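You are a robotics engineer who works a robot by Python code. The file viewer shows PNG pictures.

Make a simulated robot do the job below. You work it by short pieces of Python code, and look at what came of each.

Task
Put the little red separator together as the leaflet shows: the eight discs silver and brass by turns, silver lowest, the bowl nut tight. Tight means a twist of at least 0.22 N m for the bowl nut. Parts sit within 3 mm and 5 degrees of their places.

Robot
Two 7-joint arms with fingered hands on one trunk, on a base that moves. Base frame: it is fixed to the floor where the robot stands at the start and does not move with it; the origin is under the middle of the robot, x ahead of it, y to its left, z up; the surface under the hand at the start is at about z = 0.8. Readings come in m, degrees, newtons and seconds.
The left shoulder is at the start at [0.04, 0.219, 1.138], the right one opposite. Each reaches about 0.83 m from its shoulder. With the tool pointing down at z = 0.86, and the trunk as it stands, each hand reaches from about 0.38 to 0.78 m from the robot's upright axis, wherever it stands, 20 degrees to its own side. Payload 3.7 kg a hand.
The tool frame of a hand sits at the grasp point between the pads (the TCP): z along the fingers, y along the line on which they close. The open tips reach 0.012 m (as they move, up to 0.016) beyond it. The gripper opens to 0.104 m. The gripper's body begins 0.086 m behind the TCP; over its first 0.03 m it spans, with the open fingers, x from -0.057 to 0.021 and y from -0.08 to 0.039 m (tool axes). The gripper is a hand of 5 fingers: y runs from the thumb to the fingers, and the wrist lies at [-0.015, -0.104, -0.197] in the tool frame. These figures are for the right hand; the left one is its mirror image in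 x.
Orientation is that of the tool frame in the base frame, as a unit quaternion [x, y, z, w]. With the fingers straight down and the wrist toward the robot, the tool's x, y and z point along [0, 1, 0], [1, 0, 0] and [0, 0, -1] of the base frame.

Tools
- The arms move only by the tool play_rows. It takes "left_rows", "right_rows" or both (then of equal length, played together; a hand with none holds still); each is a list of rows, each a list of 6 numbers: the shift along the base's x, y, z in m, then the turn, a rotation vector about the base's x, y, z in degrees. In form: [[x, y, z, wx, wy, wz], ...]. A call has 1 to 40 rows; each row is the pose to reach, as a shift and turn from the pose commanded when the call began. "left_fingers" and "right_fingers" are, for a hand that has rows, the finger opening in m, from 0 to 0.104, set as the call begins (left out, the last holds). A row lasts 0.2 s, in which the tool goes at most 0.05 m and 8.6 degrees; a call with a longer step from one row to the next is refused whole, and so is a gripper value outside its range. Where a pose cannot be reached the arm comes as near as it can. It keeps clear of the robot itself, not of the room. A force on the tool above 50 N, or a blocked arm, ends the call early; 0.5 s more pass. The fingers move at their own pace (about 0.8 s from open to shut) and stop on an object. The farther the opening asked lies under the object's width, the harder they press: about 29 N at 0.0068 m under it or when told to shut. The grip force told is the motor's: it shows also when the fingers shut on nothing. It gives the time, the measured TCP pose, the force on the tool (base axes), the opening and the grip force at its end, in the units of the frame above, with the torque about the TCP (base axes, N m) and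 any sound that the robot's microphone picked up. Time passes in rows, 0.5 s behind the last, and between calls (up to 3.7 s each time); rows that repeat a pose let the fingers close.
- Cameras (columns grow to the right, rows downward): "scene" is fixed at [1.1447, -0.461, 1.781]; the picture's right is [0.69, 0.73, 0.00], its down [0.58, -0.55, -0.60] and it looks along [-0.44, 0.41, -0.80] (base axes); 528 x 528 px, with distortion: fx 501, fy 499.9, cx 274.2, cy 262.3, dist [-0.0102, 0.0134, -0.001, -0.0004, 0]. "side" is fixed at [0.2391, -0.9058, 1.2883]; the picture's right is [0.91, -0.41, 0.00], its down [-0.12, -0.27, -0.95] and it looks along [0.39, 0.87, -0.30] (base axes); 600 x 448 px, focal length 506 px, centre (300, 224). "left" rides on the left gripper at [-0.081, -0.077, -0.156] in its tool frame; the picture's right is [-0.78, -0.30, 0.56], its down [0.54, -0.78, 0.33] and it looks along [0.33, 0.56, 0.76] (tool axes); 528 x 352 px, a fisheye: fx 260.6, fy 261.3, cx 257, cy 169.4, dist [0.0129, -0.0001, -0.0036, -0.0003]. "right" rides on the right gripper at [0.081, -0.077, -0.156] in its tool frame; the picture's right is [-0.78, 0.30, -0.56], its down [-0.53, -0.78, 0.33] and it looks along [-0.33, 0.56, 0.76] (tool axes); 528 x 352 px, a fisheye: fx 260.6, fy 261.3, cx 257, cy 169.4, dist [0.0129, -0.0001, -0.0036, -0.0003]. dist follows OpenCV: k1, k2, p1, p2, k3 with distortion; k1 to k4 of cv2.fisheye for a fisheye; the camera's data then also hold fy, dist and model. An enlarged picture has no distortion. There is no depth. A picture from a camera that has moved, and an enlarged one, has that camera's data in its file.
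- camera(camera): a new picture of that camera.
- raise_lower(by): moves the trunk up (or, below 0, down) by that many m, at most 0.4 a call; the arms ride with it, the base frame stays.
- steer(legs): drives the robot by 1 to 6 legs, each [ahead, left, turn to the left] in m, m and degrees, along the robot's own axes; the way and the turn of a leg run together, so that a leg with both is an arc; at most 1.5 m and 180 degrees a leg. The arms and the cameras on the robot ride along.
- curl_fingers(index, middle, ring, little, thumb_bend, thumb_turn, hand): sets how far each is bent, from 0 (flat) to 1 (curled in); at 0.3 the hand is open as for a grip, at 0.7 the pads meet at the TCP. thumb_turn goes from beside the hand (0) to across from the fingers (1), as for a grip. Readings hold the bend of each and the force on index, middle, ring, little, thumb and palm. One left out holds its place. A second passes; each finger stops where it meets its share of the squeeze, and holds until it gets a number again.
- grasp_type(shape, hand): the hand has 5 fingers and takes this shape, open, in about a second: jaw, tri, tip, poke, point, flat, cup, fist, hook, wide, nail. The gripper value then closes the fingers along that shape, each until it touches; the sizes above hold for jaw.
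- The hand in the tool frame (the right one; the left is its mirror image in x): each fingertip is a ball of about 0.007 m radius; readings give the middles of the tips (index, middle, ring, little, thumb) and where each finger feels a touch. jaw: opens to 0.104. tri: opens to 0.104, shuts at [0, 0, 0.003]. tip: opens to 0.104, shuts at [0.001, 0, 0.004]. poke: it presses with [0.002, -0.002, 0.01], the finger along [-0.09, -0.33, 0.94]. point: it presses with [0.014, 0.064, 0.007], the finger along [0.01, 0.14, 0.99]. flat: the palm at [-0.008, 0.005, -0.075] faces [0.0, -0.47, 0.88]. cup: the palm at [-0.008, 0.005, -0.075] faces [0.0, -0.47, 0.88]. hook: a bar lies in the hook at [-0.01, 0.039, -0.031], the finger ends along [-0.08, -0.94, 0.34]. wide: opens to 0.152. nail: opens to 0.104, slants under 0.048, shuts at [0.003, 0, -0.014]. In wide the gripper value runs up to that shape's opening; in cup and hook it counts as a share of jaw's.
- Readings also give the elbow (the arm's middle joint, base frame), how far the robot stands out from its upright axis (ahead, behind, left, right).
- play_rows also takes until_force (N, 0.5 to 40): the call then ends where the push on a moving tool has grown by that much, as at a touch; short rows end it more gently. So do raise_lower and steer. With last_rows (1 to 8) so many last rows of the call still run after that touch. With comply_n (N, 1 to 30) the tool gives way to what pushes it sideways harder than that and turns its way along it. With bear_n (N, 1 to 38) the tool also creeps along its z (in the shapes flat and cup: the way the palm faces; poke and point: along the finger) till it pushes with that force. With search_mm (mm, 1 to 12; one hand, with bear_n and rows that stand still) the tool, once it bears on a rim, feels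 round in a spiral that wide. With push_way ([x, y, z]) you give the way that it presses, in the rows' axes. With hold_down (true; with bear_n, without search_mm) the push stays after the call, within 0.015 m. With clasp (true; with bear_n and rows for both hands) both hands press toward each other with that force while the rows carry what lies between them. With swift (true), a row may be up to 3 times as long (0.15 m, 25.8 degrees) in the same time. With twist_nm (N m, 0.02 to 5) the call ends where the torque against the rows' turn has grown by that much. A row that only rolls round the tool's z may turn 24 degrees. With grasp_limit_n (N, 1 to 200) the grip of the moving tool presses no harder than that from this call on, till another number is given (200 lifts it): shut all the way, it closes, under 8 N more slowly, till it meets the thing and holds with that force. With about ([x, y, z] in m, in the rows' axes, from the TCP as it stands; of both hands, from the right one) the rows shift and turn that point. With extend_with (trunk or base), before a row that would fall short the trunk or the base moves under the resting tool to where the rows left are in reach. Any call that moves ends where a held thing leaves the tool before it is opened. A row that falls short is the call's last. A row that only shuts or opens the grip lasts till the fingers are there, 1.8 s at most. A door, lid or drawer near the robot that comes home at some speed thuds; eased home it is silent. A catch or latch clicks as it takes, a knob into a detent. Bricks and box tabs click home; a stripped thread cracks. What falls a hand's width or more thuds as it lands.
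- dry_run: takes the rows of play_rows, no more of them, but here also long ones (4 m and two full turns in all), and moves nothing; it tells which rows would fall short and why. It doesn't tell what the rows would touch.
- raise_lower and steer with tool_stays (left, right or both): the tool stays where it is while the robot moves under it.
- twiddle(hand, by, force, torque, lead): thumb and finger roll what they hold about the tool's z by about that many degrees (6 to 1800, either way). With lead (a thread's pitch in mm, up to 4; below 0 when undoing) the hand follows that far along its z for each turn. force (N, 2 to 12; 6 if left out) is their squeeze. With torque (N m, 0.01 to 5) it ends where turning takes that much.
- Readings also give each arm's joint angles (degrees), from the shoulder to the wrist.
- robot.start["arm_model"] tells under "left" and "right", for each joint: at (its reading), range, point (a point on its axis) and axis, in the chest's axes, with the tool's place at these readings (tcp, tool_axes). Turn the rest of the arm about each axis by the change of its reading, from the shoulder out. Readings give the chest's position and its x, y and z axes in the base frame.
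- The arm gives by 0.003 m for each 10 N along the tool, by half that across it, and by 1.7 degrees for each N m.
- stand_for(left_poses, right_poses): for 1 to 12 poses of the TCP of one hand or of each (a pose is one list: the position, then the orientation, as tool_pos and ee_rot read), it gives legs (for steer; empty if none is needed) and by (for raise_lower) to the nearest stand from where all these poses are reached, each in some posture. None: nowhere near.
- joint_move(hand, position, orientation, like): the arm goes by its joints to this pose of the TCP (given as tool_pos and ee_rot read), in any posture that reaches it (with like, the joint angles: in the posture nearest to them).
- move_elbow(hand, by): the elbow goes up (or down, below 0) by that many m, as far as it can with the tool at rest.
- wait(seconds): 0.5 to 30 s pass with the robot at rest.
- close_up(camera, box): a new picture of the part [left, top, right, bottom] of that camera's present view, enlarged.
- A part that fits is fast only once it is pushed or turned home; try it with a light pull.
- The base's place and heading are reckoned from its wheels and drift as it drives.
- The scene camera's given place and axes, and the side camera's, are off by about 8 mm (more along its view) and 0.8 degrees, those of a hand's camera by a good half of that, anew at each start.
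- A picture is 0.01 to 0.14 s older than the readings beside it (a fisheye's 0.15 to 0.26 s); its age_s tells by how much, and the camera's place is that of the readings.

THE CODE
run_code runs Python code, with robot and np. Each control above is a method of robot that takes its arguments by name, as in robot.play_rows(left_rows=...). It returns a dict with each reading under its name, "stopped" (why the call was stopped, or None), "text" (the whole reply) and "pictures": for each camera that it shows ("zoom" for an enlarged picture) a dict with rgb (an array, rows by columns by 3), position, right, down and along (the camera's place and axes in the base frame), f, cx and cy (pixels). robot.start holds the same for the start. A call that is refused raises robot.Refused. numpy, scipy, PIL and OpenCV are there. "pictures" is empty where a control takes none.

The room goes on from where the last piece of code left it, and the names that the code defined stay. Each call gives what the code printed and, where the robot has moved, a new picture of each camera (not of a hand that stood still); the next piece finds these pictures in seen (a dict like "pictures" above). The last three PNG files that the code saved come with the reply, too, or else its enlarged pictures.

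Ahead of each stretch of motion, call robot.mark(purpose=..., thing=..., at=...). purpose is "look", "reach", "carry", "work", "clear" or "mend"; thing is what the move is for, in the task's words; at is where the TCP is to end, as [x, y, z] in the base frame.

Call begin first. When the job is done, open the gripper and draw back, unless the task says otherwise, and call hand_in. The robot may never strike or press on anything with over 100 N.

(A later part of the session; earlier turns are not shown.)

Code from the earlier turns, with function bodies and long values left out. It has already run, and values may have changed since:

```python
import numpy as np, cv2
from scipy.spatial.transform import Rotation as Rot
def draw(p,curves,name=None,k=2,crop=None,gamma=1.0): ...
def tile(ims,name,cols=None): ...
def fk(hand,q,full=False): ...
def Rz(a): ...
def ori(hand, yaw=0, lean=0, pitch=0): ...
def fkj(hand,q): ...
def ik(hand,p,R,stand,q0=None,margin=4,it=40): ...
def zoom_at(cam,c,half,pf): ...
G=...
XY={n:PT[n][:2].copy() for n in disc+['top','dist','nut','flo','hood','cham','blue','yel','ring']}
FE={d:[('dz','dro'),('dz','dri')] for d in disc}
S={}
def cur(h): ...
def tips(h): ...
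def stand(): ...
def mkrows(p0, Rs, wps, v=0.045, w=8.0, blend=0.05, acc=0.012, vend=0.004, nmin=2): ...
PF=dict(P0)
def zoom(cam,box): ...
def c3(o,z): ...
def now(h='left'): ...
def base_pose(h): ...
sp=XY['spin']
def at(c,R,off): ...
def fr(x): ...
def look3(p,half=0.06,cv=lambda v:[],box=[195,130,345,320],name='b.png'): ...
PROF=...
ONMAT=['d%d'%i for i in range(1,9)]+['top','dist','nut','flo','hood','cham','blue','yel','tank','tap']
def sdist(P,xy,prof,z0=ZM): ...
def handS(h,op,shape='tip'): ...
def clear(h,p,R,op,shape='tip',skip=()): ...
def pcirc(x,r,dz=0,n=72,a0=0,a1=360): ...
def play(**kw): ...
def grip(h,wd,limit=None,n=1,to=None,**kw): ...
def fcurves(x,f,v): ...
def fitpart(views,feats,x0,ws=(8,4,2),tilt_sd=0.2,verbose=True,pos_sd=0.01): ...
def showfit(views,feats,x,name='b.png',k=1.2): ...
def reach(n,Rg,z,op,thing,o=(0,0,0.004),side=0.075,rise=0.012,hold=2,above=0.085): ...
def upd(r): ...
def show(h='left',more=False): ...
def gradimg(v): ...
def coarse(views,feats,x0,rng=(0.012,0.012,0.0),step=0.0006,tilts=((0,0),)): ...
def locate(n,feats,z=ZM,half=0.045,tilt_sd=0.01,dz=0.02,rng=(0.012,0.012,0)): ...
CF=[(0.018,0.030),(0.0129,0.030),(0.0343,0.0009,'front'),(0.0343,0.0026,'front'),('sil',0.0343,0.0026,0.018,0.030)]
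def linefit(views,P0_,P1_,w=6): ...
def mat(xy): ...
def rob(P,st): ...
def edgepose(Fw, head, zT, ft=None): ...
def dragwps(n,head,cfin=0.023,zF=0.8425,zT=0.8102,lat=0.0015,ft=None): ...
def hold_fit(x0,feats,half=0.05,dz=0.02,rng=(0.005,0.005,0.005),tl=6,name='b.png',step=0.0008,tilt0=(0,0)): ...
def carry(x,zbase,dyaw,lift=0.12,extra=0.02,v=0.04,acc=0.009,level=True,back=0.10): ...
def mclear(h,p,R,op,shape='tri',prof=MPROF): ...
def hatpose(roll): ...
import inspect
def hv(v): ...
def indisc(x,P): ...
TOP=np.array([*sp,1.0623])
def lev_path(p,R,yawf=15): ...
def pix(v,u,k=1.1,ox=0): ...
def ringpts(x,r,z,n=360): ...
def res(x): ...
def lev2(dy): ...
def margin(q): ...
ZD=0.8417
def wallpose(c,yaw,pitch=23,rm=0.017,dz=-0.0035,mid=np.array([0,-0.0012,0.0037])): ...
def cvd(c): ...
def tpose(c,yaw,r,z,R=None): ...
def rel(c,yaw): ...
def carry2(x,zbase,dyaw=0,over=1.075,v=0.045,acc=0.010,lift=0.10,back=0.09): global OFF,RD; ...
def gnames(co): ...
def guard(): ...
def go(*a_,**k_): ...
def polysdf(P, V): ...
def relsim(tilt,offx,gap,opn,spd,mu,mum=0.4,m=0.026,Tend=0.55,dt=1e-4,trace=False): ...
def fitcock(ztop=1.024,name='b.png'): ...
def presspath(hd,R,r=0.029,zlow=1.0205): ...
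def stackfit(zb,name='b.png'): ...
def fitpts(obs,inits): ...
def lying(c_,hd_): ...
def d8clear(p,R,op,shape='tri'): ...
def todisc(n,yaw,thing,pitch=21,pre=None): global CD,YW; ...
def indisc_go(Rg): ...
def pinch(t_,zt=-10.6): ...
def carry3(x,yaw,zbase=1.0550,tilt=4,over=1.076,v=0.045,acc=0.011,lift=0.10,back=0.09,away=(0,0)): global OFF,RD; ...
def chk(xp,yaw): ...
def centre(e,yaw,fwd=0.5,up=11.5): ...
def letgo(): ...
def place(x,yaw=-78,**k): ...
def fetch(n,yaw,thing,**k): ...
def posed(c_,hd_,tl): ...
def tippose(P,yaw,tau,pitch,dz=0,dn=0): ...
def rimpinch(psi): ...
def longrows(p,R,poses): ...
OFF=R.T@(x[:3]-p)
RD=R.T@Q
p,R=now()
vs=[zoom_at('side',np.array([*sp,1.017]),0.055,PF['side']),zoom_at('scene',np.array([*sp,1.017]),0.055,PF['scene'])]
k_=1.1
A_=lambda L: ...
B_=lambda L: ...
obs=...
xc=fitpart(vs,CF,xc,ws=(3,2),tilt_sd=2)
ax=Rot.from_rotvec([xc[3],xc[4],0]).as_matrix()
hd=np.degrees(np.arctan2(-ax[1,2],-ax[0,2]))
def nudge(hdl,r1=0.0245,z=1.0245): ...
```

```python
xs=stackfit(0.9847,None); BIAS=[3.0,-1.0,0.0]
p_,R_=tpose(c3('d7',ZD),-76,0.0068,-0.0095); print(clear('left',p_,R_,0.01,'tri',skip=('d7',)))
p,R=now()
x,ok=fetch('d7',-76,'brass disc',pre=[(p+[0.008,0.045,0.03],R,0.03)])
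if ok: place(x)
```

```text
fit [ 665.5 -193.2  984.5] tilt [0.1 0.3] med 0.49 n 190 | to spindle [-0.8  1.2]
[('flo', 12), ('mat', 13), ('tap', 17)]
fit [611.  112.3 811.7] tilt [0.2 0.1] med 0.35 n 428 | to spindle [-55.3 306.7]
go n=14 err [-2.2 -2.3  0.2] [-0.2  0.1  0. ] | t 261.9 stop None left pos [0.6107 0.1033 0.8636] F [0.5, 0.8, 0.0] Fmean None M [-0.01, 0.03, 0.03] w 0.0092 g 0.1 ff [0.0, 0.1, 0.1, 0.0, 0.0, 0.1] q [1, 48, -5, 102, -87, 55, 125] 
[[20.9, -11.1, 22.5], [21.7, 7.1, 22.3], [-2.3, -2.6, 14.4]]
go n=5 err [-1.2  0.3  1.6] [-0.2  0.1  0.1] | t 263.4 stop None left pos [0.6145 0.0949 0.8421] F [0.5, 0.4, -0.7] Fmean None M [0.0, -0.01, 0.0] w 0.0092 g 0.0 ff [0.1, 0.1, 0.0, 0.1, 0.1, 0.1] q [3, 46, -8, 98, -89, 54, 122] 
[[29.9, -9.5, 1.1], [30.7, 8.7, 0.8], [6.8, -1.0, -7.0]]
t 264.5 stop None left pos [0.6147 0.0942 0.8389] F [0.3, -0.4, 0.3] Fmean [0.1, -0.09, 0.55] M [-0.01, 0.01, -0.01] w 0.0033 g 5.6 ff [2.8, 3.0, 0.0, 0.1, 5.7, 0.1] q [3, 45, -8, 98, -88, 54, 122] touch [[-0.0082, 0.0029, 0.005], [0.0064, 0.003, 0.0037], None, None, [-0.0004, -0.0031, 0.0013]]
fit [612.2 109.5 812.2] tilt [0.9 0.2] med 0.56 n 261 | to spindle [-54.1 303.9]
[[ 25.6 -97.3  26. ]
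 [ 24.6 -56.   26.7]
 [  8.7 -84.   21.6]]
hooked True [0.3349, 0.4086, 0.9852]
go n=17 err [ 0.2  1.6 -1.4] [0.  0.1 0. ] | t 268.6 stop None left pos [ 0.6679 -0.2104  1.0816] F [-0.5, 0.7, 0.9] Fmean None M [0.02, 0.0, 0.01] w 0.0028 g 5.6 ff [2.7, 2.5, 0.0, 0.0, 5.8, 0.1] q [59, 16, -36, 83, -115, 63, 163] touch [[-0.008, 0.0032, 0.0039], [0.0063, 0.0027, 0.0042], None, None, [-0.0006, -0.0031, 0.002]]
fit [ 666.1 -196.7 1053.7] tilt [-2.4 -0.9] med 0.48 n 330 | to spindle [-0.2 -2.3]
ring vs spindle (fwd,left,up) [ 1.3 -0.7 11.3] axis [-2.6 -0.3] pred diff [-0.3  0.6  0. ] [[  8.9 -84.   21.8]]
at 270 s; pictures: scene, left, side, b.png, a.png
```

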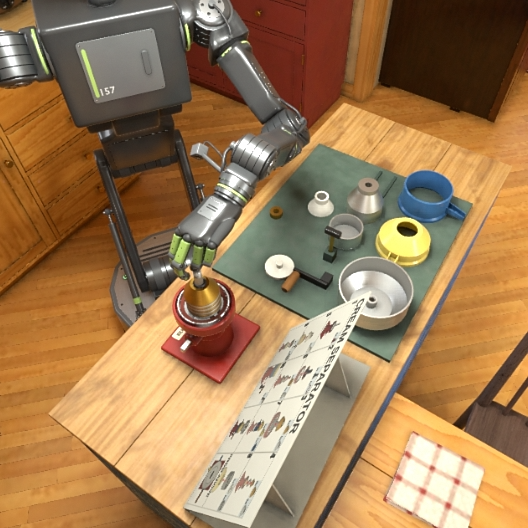

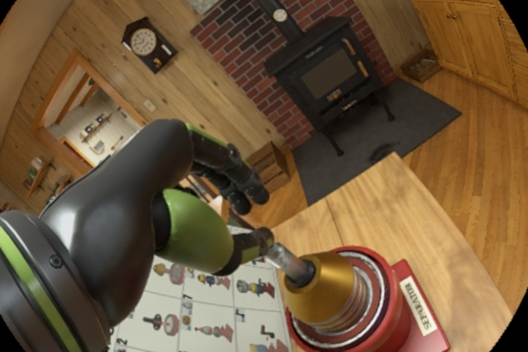

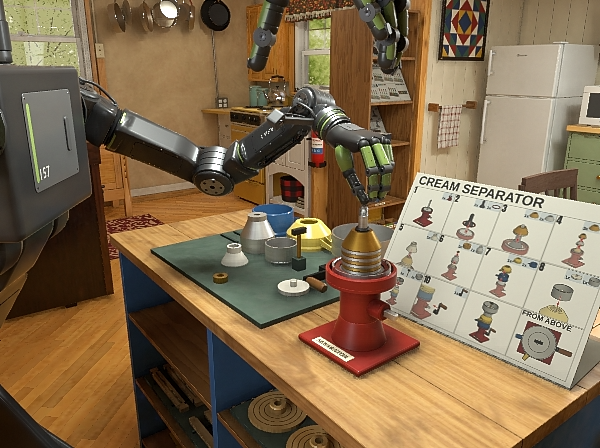

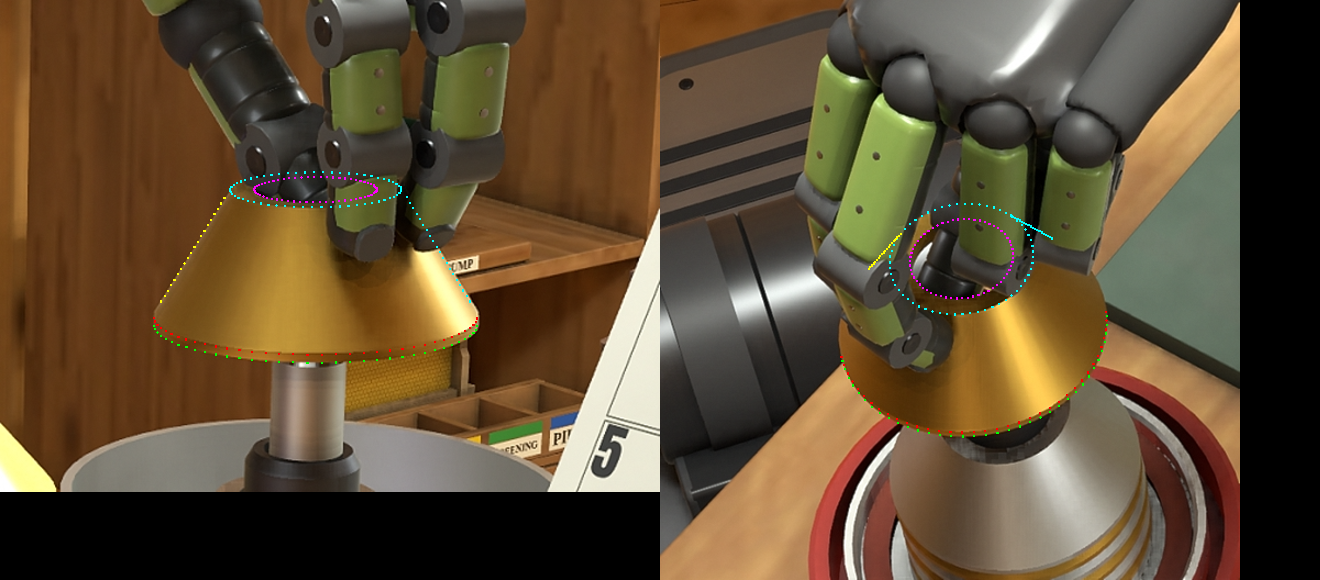

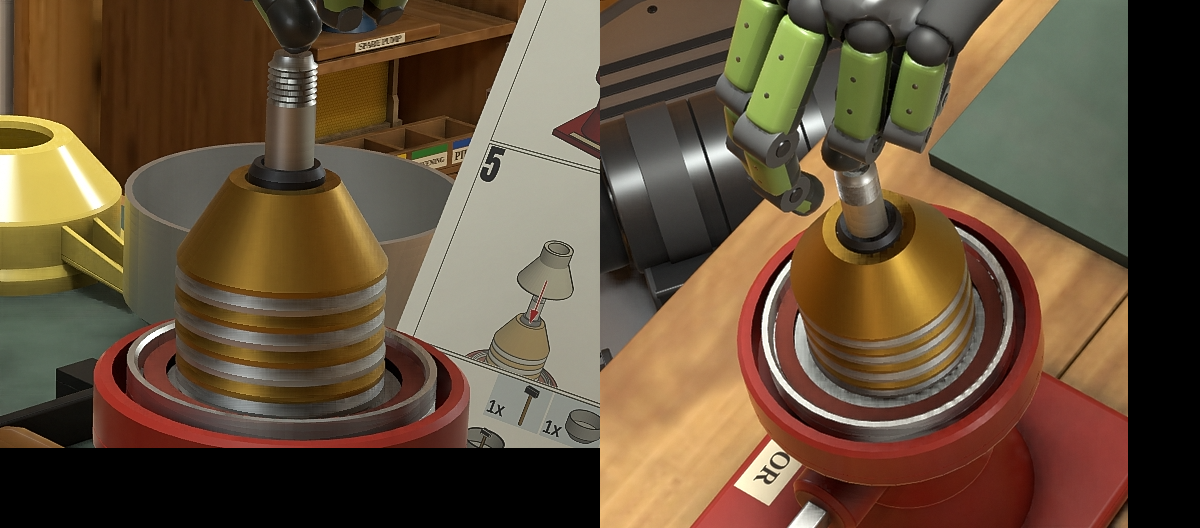

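```python
xs=stackfit(0.9907,None); ONMAT.remove('d7')
TF=[(0.018,0.045),(0.0129,0.045),(0.0343,0.0009,'front'),('sil',0.0343,0.0026,0.018,0.03),('sil',0.018,0.031,0.018,0.045)]
xt,vs=locate('top',TF,rng=(0.004,0.004,0)); showfit(vs,TF,xt,'a.png',1.0); XY['top']=xt[:2].copy()
print(G.get('hood'),FE.get('hood') if isinstance(FE,dict) else None); print(PROF['hood'])
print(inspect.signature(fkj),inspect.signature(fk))
q0=np.array(S['left_joint angles']); p,R=now()
qa,_,_,_=ik('left',p+[-0.03,0.06,0.04],R,stand(),q0)
Rg=ori('left',-40,0,0); qb,ep,er,Pj=ik('left',c3('top',0.96),Rg,stand(),np.array([20,60,-50,110,30,-60,30.])); print(qa.round(),qb.round(),ep,er,np.round(Pj,3))
```

```text
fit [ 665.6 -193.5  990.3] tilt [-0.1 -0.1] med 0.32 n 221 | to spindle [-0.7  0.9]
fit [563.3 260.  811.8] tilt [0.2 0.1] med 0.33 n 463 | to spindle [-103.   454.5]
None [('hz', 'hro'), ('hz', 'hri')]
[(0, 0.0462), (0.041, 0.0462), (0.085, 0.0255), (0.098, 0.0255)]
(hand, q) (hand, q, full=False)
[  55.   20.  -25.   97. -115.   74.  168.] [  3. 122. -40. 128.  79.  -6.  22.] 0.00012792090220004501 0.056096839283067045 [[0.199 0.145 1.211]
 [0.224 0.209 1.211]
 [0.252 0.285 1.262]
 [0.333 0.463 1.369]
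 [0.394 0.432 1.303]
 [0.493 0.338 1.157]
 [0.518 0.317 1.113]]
at 270 s; pictures: a.png
```

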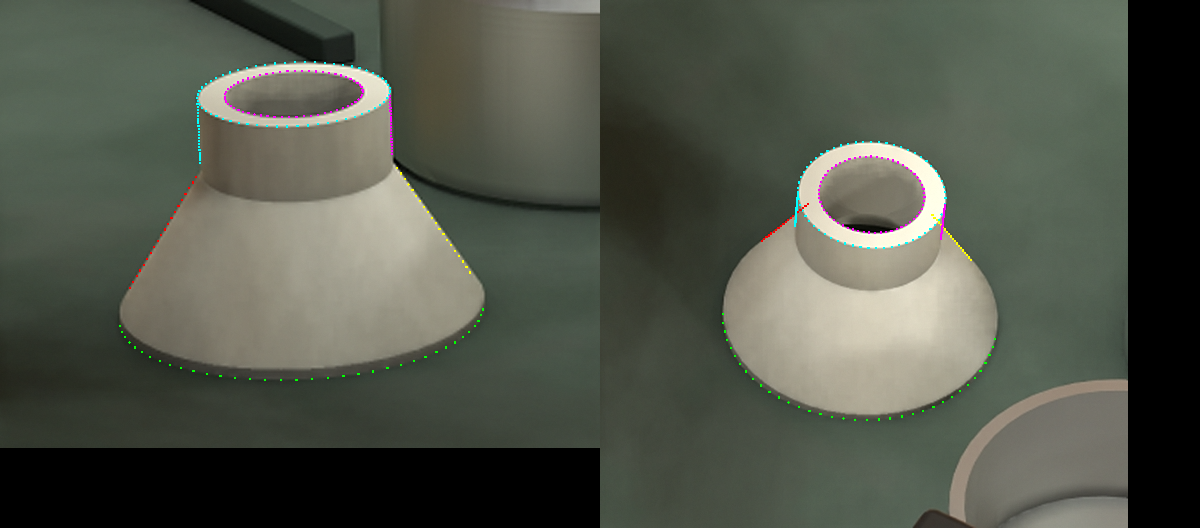

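```python
def reach2(tg,Rg,op,thing,pre=None,above=0.07,shape='tri',skip=(),extra=None,**k):
    p,R=now(); robot.mark(purpose='reach',thing=thing,at=list(map(float,tg)))
    d=(p-tg)[:2]; d=d/np.linalg.norm(d)
    w=(pre if pre is not None else [(p+[*(-d*0.03),0.012],R,0.03)])+(extra or [])+[(tg+[*(d*0.04),above+0.06],Rg,0.07),(tg+[0,0,above*0.6],Rg,0.02),(tg,Rg)]
    rows=mkrows(p,R,w,acc=0.013,vend=0.002)
    cl=[(clear('left',p+r_[:3],Rot.from_rotvec(np.radians(r_[3:])).as_matrix()@R,op,shape,skip=skip)[0]) for r_ in rows]; m_=min(cl,key=lambda c:c[1]); print('min clearance',m_)
    assert m_[1]>2
    return go('left',w,fingers=op,check=True,acc=0.013,vend=0.002,grasp_limit_n=200,**k)
Rg=ori('left',-85,0,0); tg=c3('top',0.854)
reach2(tg,Rg,0.054,'white top disc',skip=('top',))
print(indisc(xt,tips('left')[[0,1,4]]))
```

```text
min clearance ('mat', 31)
go n=18 err [-0.9  0.3  1.1] [ 0.1 -0.1 -0.1] | t 274.6 stop None left pos [0.5624 0.2603 0.8551] F [0.3, -0.3, -0.2] Fmean None M [0.06, 0.04, 0.01] w 0.053 g 0.0 ff [0.1, 0.1, 0.0, 0.0, 0.1, 0.0] q [-18, 59, 15, 104, -87, 73, 117] 
[[  34.9 -101.7   39. ]
 [  34.   -72.3   39.3]
 [  35.3   95.6   40.3]]
at 275 s; pictures: scene, left, side
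```

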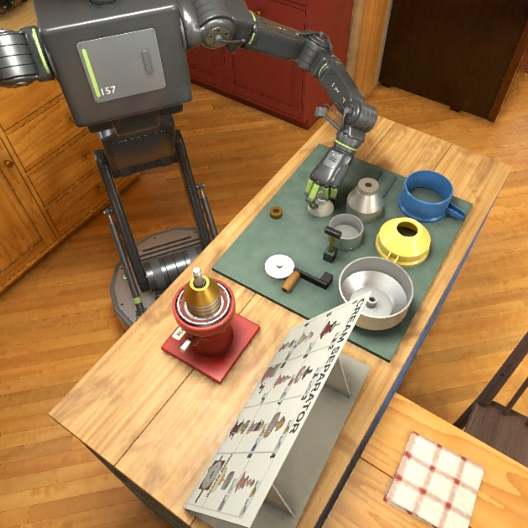

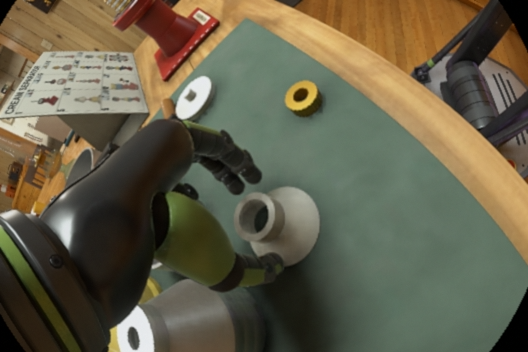

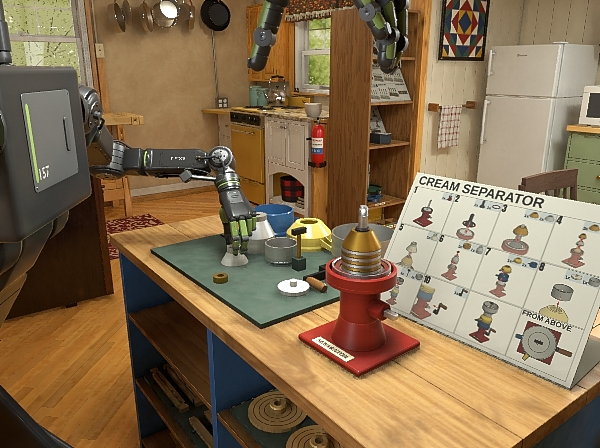

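```python
def rvof(Q):
    ax=Q[:,2]; rv=np.cross([0,0,1],ax); n_=np.linalg.norm(rv); return (rv/max(n_,1e-9)*np.arctan2(n_,ax[2]))[:2]
def sethold(x,h='left'):
    global OFF,RD
    p,R=now(h); OFF=R.T@(np.array(x[:3])-p); RD=R.T@Rot.from_rotvec([x[3],x[4],0]).as_matrix()
def heldx(h='left'):
    p,R=now(h); return np.r_[p+R@OFF,rvof(R@RD)]
def carry4(zbase,over,dyaw,thing,lift=0.10,back=0.09,v=0.045,acc=0.011,bias=(0,0),slow=0.012,away=(0,0),**k):
    p,R=now(); Q=Rot.from_rotvec([*rvof(R@RD),0]).as_matrix(); Rt=Rz(dyaw)@Q.T@R
    tg=at(np.r_[sp+bias,zbase],Rt,OFF); d=(p-tg)[:2]; d=d/np.linalg.norm(d); e=over-zbase
    robot.mark(purpose='carry',thing=thing,at=tg.tolist())
    r=go('left',[(p+[*away,lift]-np.r_[d*0.01,0],Rz(dyaw*0.15)@R,0.07),(tg+[*(d*back),e+0.004],Rt,0.07),(tg+[0,0,e],Rt,slow),(tg,Rt)],check=True,v=v,acc=acc,vend=0.002,**k)
    return r
def refit(feats,dz=0.02,half=0.055,tl=3,rng=0.004):
    xp=heldx(); x=hold_fit(xp,feats,tl=tl,name='b.png',rng=(rng,)*3,tilt0=np.degrees(xp[3:5]),dz=dz,half=half); print('pred diff',((x[:3]-xp[:3])*1e3).round(1)); sethold(x); return x
def seat(zseat,force=3,h0=0.0,bias=(0,0),**k):
    p,R=now(); Q=Rot.from_rotvec([*rvof(R@RD),0]).as_matrix(); Rt=Q.T@R; xb=heldx()
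    t1=at(np.r_[sp+bias,xb[2]-0.002],Rt,OFF); t2=at(np.r_[sp+bias,zseat],Rt,OFF)
    r=go('left',[(t1,Rt,0.002),(t2,Rt)],v=0.005,acc=0.004,vend=0.003,until_force=force,**k); print('base',heldx().round(4)); return r
grip('left',0.0,limit=7,to=cur('left')[0]+[0.0005,0,-0.0015],n=2)
x=hold_fit(xt,TF,tl=2,name=None,rng=(0.003,0.003,0.001)); print(indisc(x,tips('left')[[0,1,4]])); sethold(x)
if min(np.array(S['left_finger forces'])[[0,1,4]])>1:
    r=carry4(1.030,1.076,-3,'white top disc')
    if not r['stopped']: x=refit(TF)
```

```text
t 275.5 stop None left pos [0.5629 0.2597 0.8527] F [1.2, 0.3, -0.3] Fmean None M [-0.02, 0.01, -0.03] w 0.0344 g 0.1 ff [0.1, 0.1, 0.0, 0.0, 0.1, 0.0] q [-18, 59, 14, 104, -87, 73, 116] 
  tips [-0.0098, 0.0241, 0.0043] [0.0082, 0.024, 0.0035] [-0.0003, -0.0259, 0.0032]
fit [563.5 258.9 811.6] tilt [ 0.1 -0. ] med 0.41 n 314 | to spindle [-102.8  453.3]
[[  25.3 -108.9   36.8]
 [  24.3  -66.4   37.6]
 [  26.9   96.6   37.8]]
at 276 s; pictures: scene, left, side, 938_zoom.png, 939_zoom.png
```

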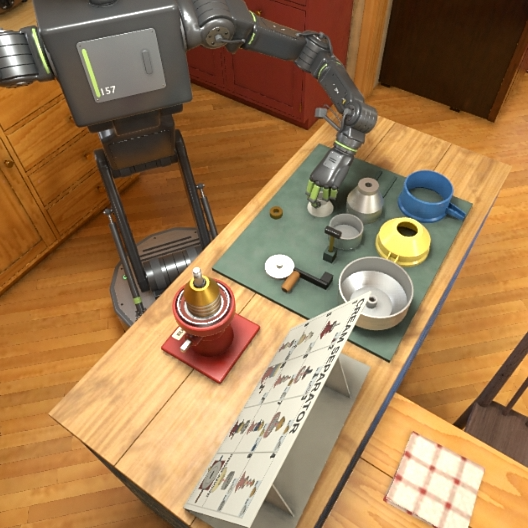

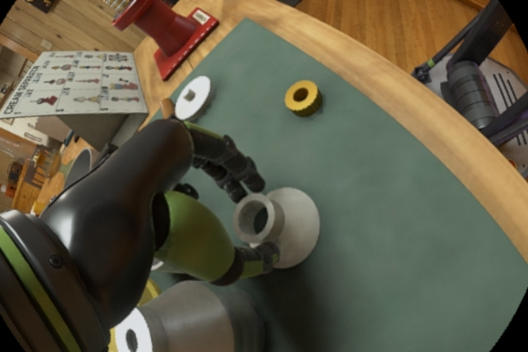

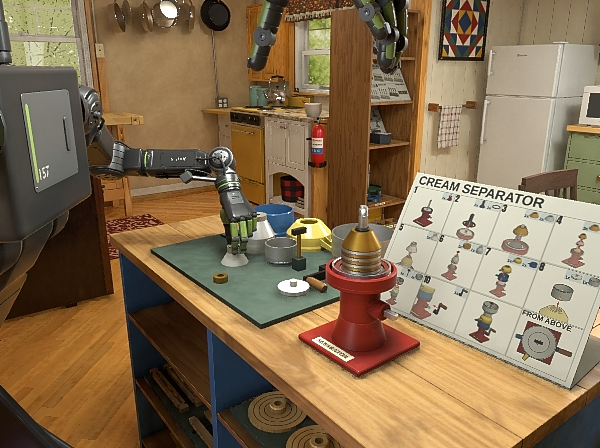

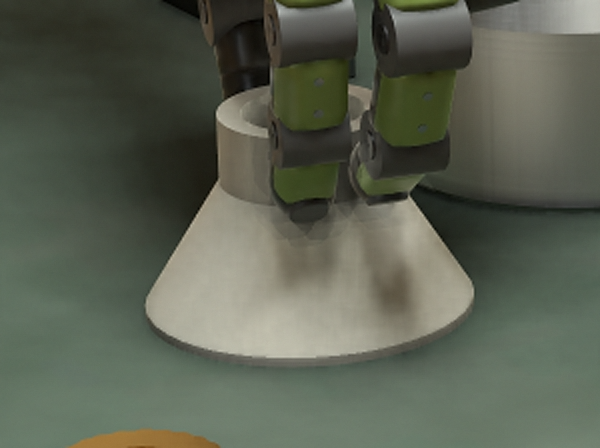

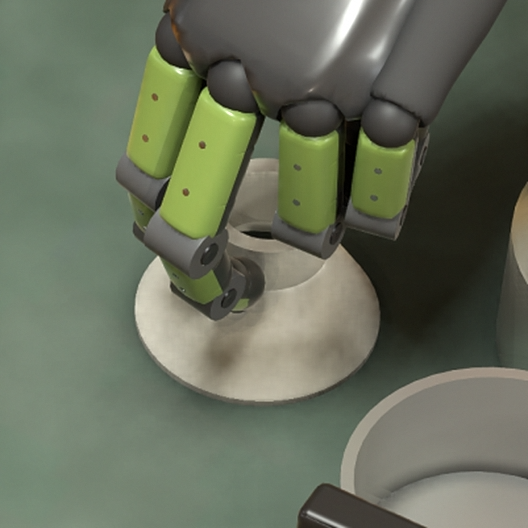

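```python
grip('left',0.0,limit=7)
x=hold_fit(x,TF,tl=2,name=None,rng=(0.002,0.002,0.001)); print(indisc(x,tips('left')[[0,1,4]])); sethold(x)
if min(np.array(S['left_finger forces'])[[0,1,4]])>1:
    r=carry4(1.012,1.076,-3,'white top disc')
    if not r['stopped']: x=refit(TF)
```

```text
t 276.3 stop None left pos [0.563  0.2597 0.8526] F [-0.2, -0.2, 0.2] Fmean [-0.07, -0.09, 0.35] M [-0.04, 0.0, 0.0] w 0.0279 g 7.5 ff [3.3, 2.7, 0.0, 0.1, 6.1, 0.0] q [-18, 59, 14, 104, -87, 73, 116] touch [[-0.0084, 0.0156, 0.0041], [0.0052, 0.0167, 0.0041], None, None, [-0.0019, -0.017, 0.0031]]
  tips [-0.008, 0.0209, 0.0037] [0.0072, 0.0212, 0.0036] [0.0003, -0.0214, 0.0029]
fit [563.8 259.9 811.6] tilt [ 0.5 -0.3] med 0.53 n 296 | to spindle [-102.5  454.4]
[[  22.4 -107.4   37.5]
 [  22.   -67.4   37.6]
 [  21.6   95.7   37.9]]
go n=20 err [-0.3 -0.9  1. ] [0.1 0.1 0.1] | t 280.8 stop None left pos [ 0.6654 -0.1952  1.054 ] F [0.2, -0.3, -0.7] Fmean None M [0.03, -0.01, -0.04] w 0.027 g 7.4 ff [4.0, 2.1, 0.0, 0.1, 5.8, 0.0] q [73, 10, -46, 63, -110, 82, 154] touch [[-0.0078, 0.016, 0.0042], [0.0054, 0.0151, 0.0036], None, None, [-0.0004, -0.0165, 0.0036]]
fit [ 666.6 -194.4 1011.8] tilt [ 0.5 -4.2] med 0.31 n 336 | to spindle [0.3 0. ]
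pred diff [ 0.7  0.9 -1.2]
at 281 s; pictures: scene, left, side, b.png
```

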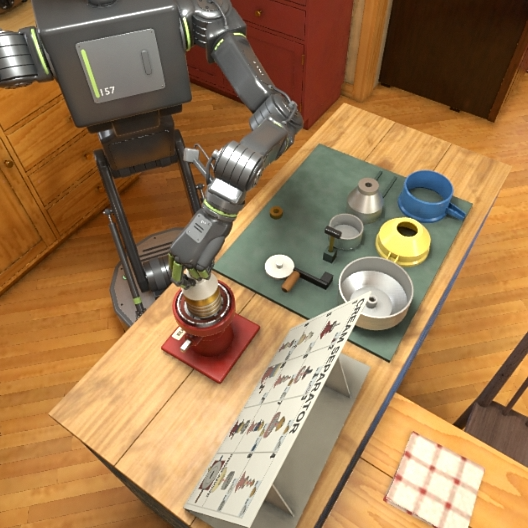

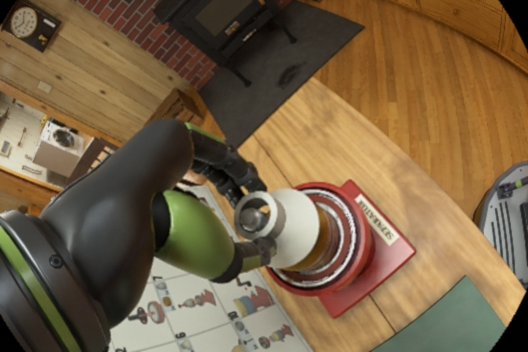

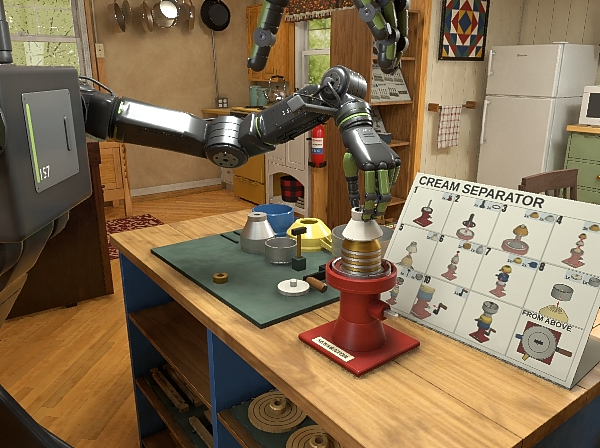

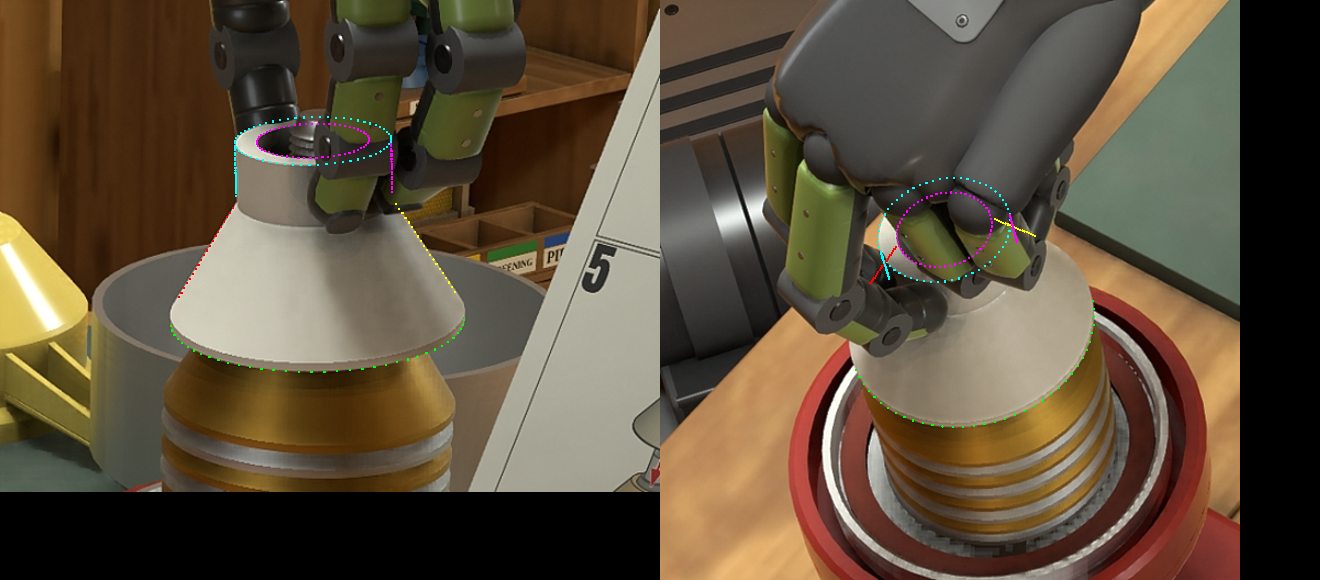

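```python
r=seat(0.9945,force=3,bias=np.array([-0.0003,0.0006]))
x=refit(TF,tl=2,rng=0.003)
```

```text
go n=5 err [ 0.5 -0.7  0.6] [ 0.2 -0.2 -0.1] | t 283.0 stop None left pos [ 0.6683 -0.1949  1.0373] F [0.1, 0.1, 1.0] Fmean None M [0.04, 0.01, -0.01] w 0.027 g 6.9 ff [4.4, 1.4, 0.0, 0.0, 5.9, 0.1] q [73, 9, -45, 57, -107, 82, 152] touch [[-0.0089, 0.0156, 0.0037], [0.0055, 0.0137, 0.0039], None, None, [-0.001, -0.0173, 0.0032]]
base [ 0.6666 -0.1944  0.9951  0.0037 -0.0028]
fit [ 666.6 -194.7  996.1] tilt [-0.1  1. ] med 0.28 n 324 | to spindle [ 0.3 -0.3]
pred diff [-0.  -0.3  1. ]
at 283 s; pictures: scene, left, side, b.png
```

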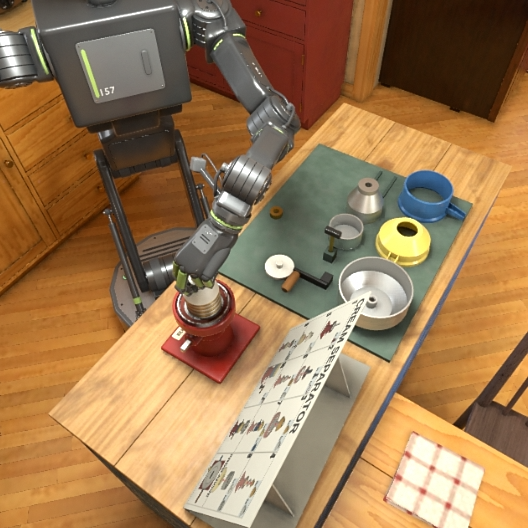

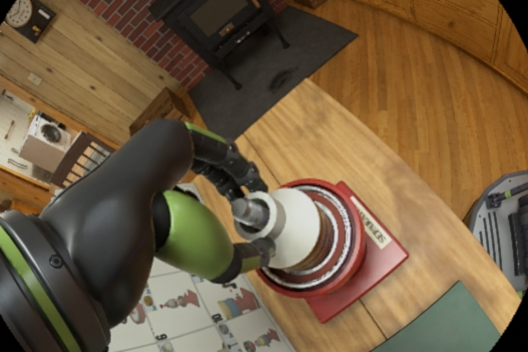

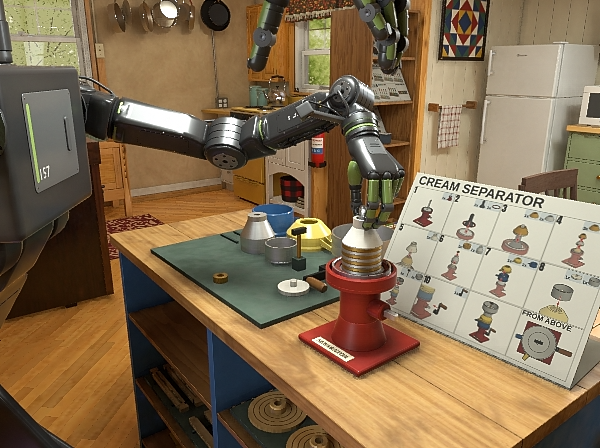

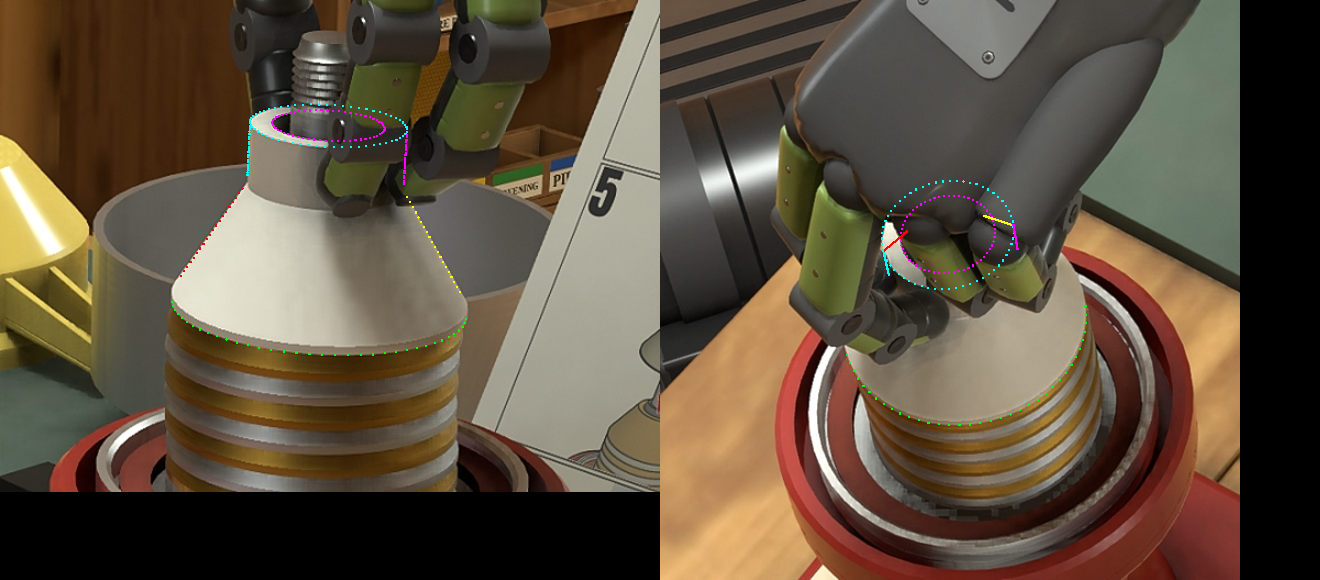

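```python
ONMAT.remove('top')
HDF=[(0.0255,0.098),(0.0087,0.098),(0.0462,0.0007,'front'),('sil',0.0462,0.003,0.0462,0.039),('sil',0.0462,0.042,0.0255,0.085),('sil',0.0255,0.086,0.0255,0.098)]
xh,vs=locate('hood',HDF,rng=(0.004,0.004,0),half=0.07,dz=0.05); showfit(vs,HDF,xh,'a.png',1.2); print(XY['hood']); XY['hood']=xh[:2].copy()
```

```text
fit [649.3 332.5 811.6] tilt [0.1 0. ] med 0.18 n 489 | to spindle [-17.  526.9]
[0.64935536 0.33224465]
at 283 s; pictures: a.png
```

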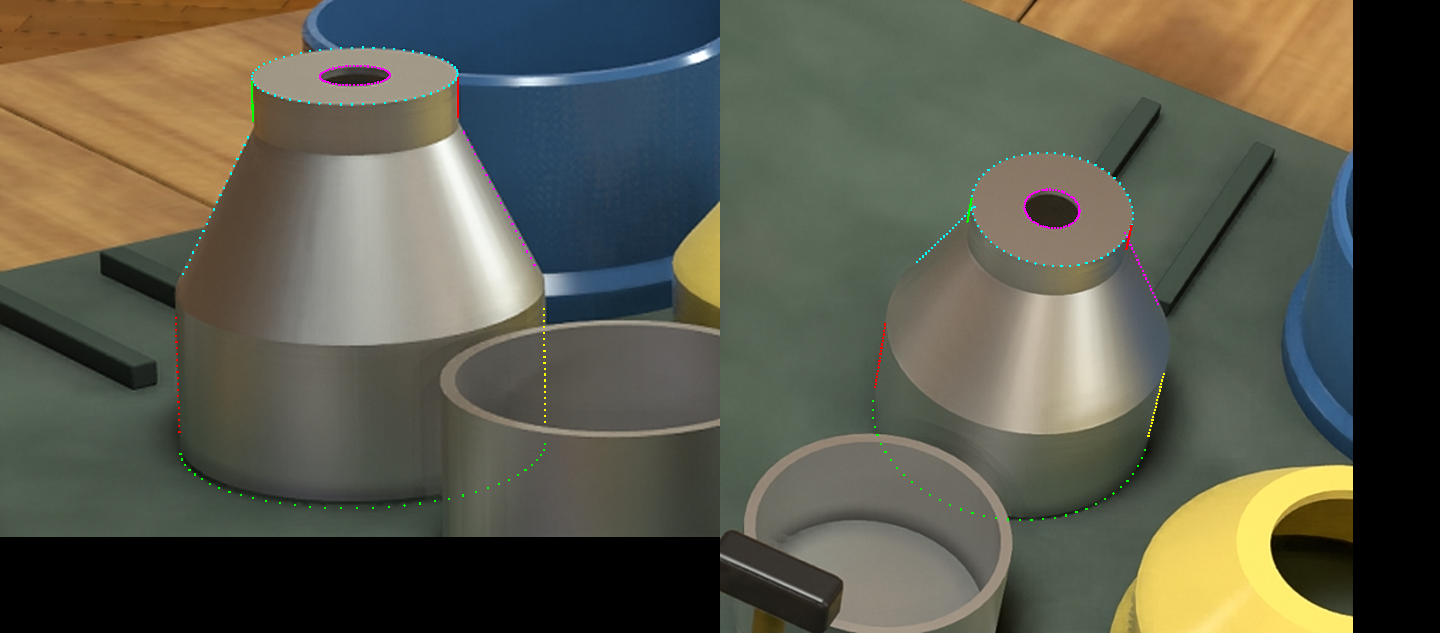

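```python
HDF[2]=(0.0462,0.0016,'front')
p,R=now(); robot.mark(purpose='clear',thing='white top disc',at=(p+[0,0,0.05]).tolist())
Rg=ori('left',-88,0,0); tg=c3('hood',0.9062)
reach2(tg,Rg,0.070,'hood',pre=[(p+[0,0,0.062],R,0.02)],skip=('hood',),above=0.05,hold=1)
print(indisc(xh,tips('left')[[0,1,4]])); xs=fitpart([zoom_at(k,np.array([*sp,1.02]),0.055,PF[k]) for k in('side','scene')],TF,np.array([*sp,0.9963,0,0]),ws=(3,2))
```

```text
min clearance ('cham', 42)
go n=21 err [1.  0.2 1.2] [ 0.1 -0.  -0.3] | t 289.3 stop None left pos [0.6504 0.3327 0.9074] F [0.4, 0.5, -0.6] Fmean None M [-0.02, 0.0, 0.02] w 0.0716 g 0.1 ff [0.1, 0.1, 0.0, 0.0, 0.0, 0.0] q [9, 68, -2, 77, -77, 85, 101] 
[[ 42.3 -98.7  91.7]
 [ 43.6 -76.4  91.9]
 [ 43.2  90.5  92.7]]
fit [ 666.8 -193.9  995.9] tilt [0.1 0.1] med 0.17 n 438 | to spindle [0.5 0.5]
at 289 s; pictures: scene, left, side, 976_zoom.png, 977_zoom.png
```

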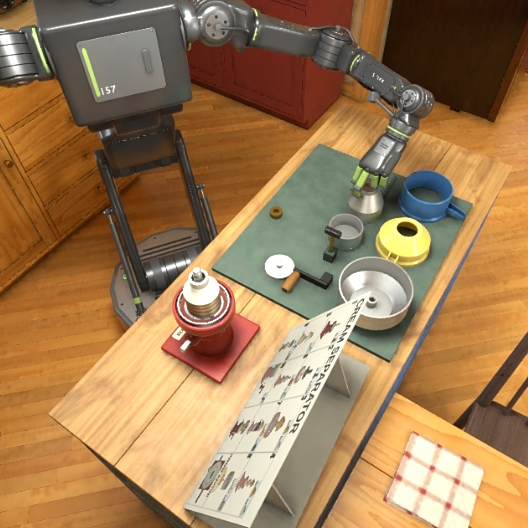

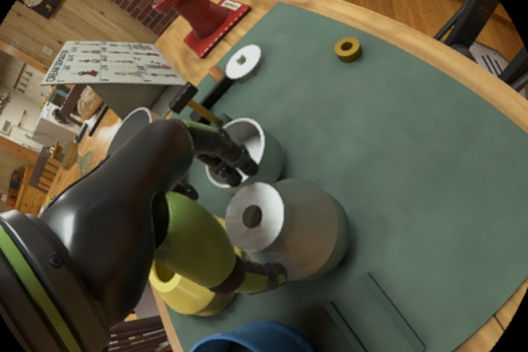

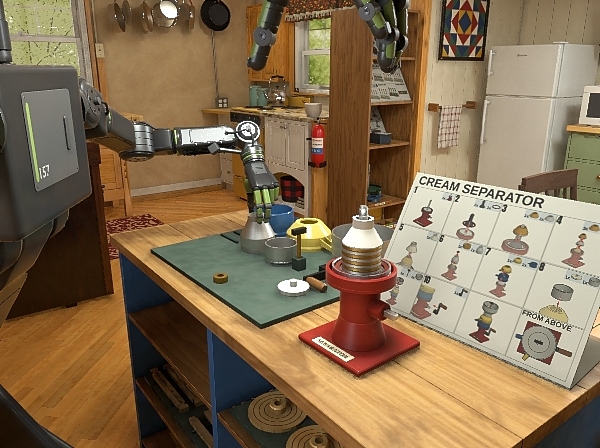

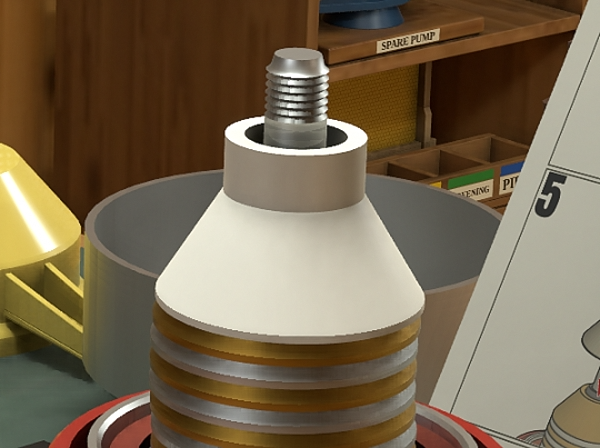

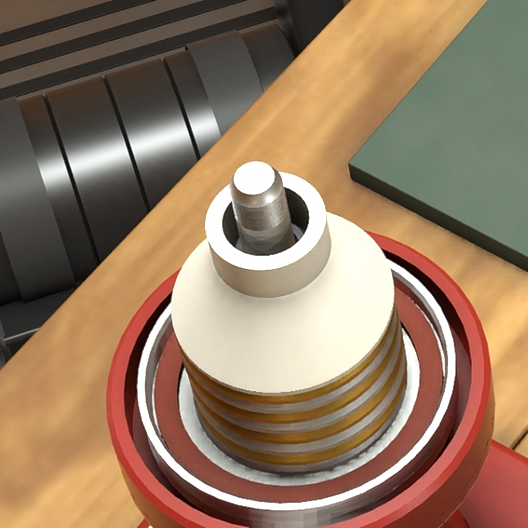

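```python
grip('left',0.0,limit=11); x=hold_fit(xh,HDF,tl=1,name=None,rng=(0.002,0.002,0.001),dz=0.05,half=0.07); print(indisc(x,tips('left')[[0,1,4]])); sethold(x)
robot.mark(purpose='carry',thing='hood',at=[*map(float,sp),1.045])
play(left_rows=[[0,0,0.004,0,0,0],[0,0,0.011,0,0,0],[0,0,0.015,0,0,0]]); now(); show('left')
x=refit(HDF,dz=0.05,half=0.07,tl=2); print(indisc(x,tips('left')[[0,1,4]]))
```

```text
t 291.0 stop None left pos [0.6504 0.3327 0.9071] F [-0.2, 0.1, -0.4] Fmean [0.01, -0.01, -0.07] M [0.0, 0.01, 0.01] w 0.0418 g 11.0 ff [4.3, 3.3, 0.0, 0.0, 7.2, 0.0] q [9, 68, -2, 77, -77, 85, 101] touch [[-0.0088, 0.0215, 0.0043], [0.0056, 0.0245, 0.0042], None, None, [-0.0013, -0.0242, 0.003]]
  tips [-0.0089, 0.0271, 0.0038] [0.0091, 0.0271, 0.0029] [0.0003, -0.0298, 0.0029]
fit [649.2 333.7 811.7] tilt [0.3 0. ] med 0.48 n 373 | to spindle [-17.  528.2]
[[  28.7 -104.2   91.7]
 [  29.4  -68.1   92.6]
 [  29.4   89.1   92.3]]
t 292.1 stop None left pos [0.6505 0.334  0.9226] F [1.2, 0.3, -3.4] Fmean None M [-0.02, 0.0, 0.0] w 0.041 g 11.5 ff [6.0, 4.3, 0.0, 0.0, 10.2, 0.1] q [10, 69, -1, 78, -76, 86, 103] touch [[-0.0083, 0.0224, 0.0038], [0.0056, 0.0234, 0.0038], None, None, [-0.001, -0.0251, 0.0032]]
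fit [649.1 334.5 826.9] tilt [0.5 0.2] med 0.34 n 393 | to spindle [-17.2 529. ]
pred diff [-0.2 -0.4 -0.3]
[[  26.5 -105.    91.2]
 [  28.3  -66.9   93.5]
 [  30.1   89.    92.6]]
at 292 s; pictures: scene, left, side, b.png
```

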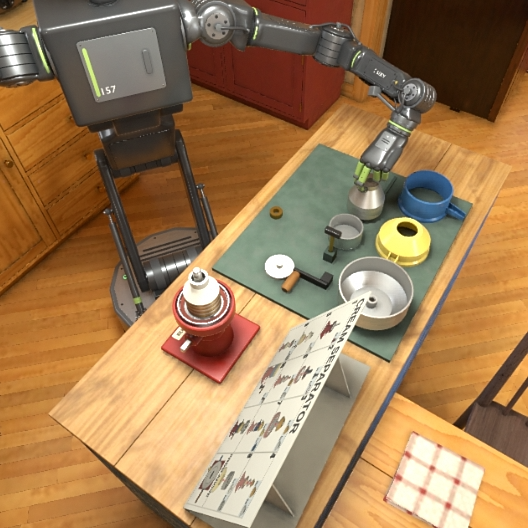

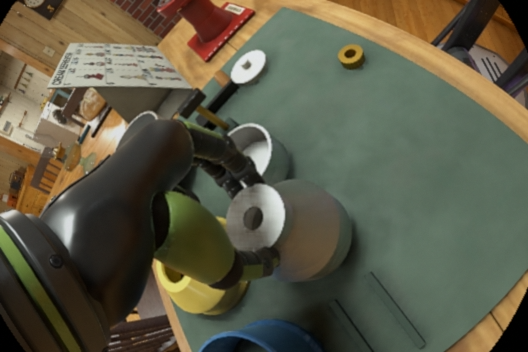

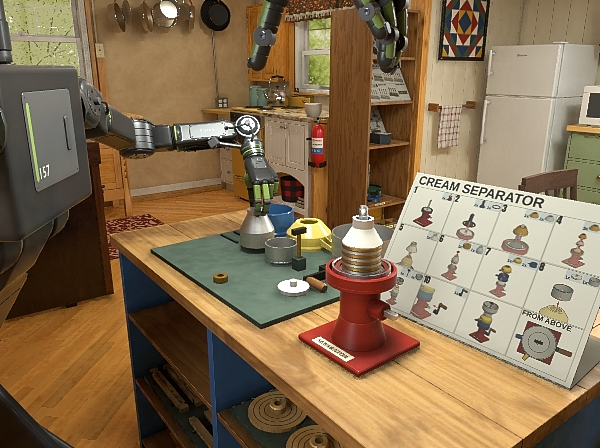

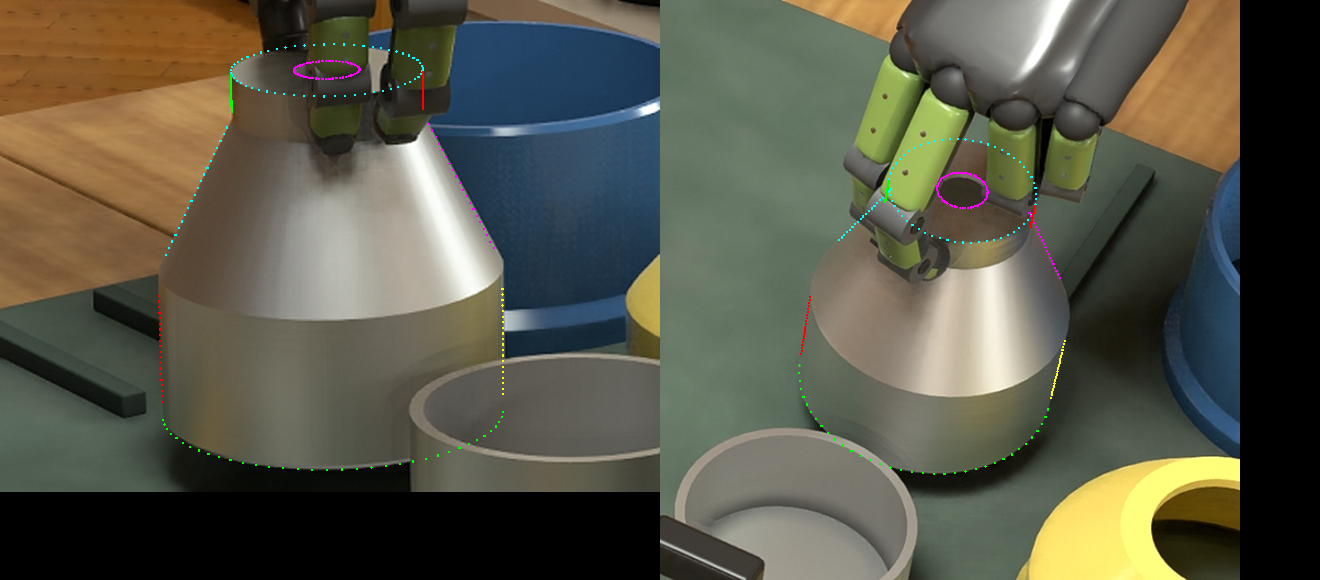

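```python
r=carry4(0.985,1.078,-2,'hood',lift=0.16,back=0.12,v=0.04,acc=0.009,slow=0.015,grasp_limit_n=16,left_fingers=0.0,tail=1)
if not r['stopped']: x=refit(HDF,dz=0.05,half=0.07,tl=2); print(indisc(x,tips('left')[[0,1,4]]))
```

```text
go n=26 err [1.5 2.1 1.9] [ 0.1 -0.1  0.3] | t 298.0 stop None left pos [ 0.669  -0.1921  1.0826] F [-0.3, 0.7, -2.0] Fmean None M [0.0, 0.02, 0.01] w 0.0393 g 16.3 ff [9.1, 6.6, 0.0, 0.0, 14.9, 0.0] q [80, 11, -51, 60, -102, 82, 153] touch [[-0.008, 0.0221, 0.0035], [0.0065, 0.0226, 0.0044], None, None, [-0.0008, -0.0251, 0.0029]]
fit [ 668.7 -191.5  986.5] tilt [-0.1  0.1] med 0.44 n 437 | to spindle [2.4 2.9]
pred diff [ 0.7  0.7 -0.4]
[[  27.7 -108.2   91.5]
 [  27.8  -71.9   92.6]
 [  29.1   89.4   93. ]]
at 298 s; pictures: scene, left, side, b.png
```

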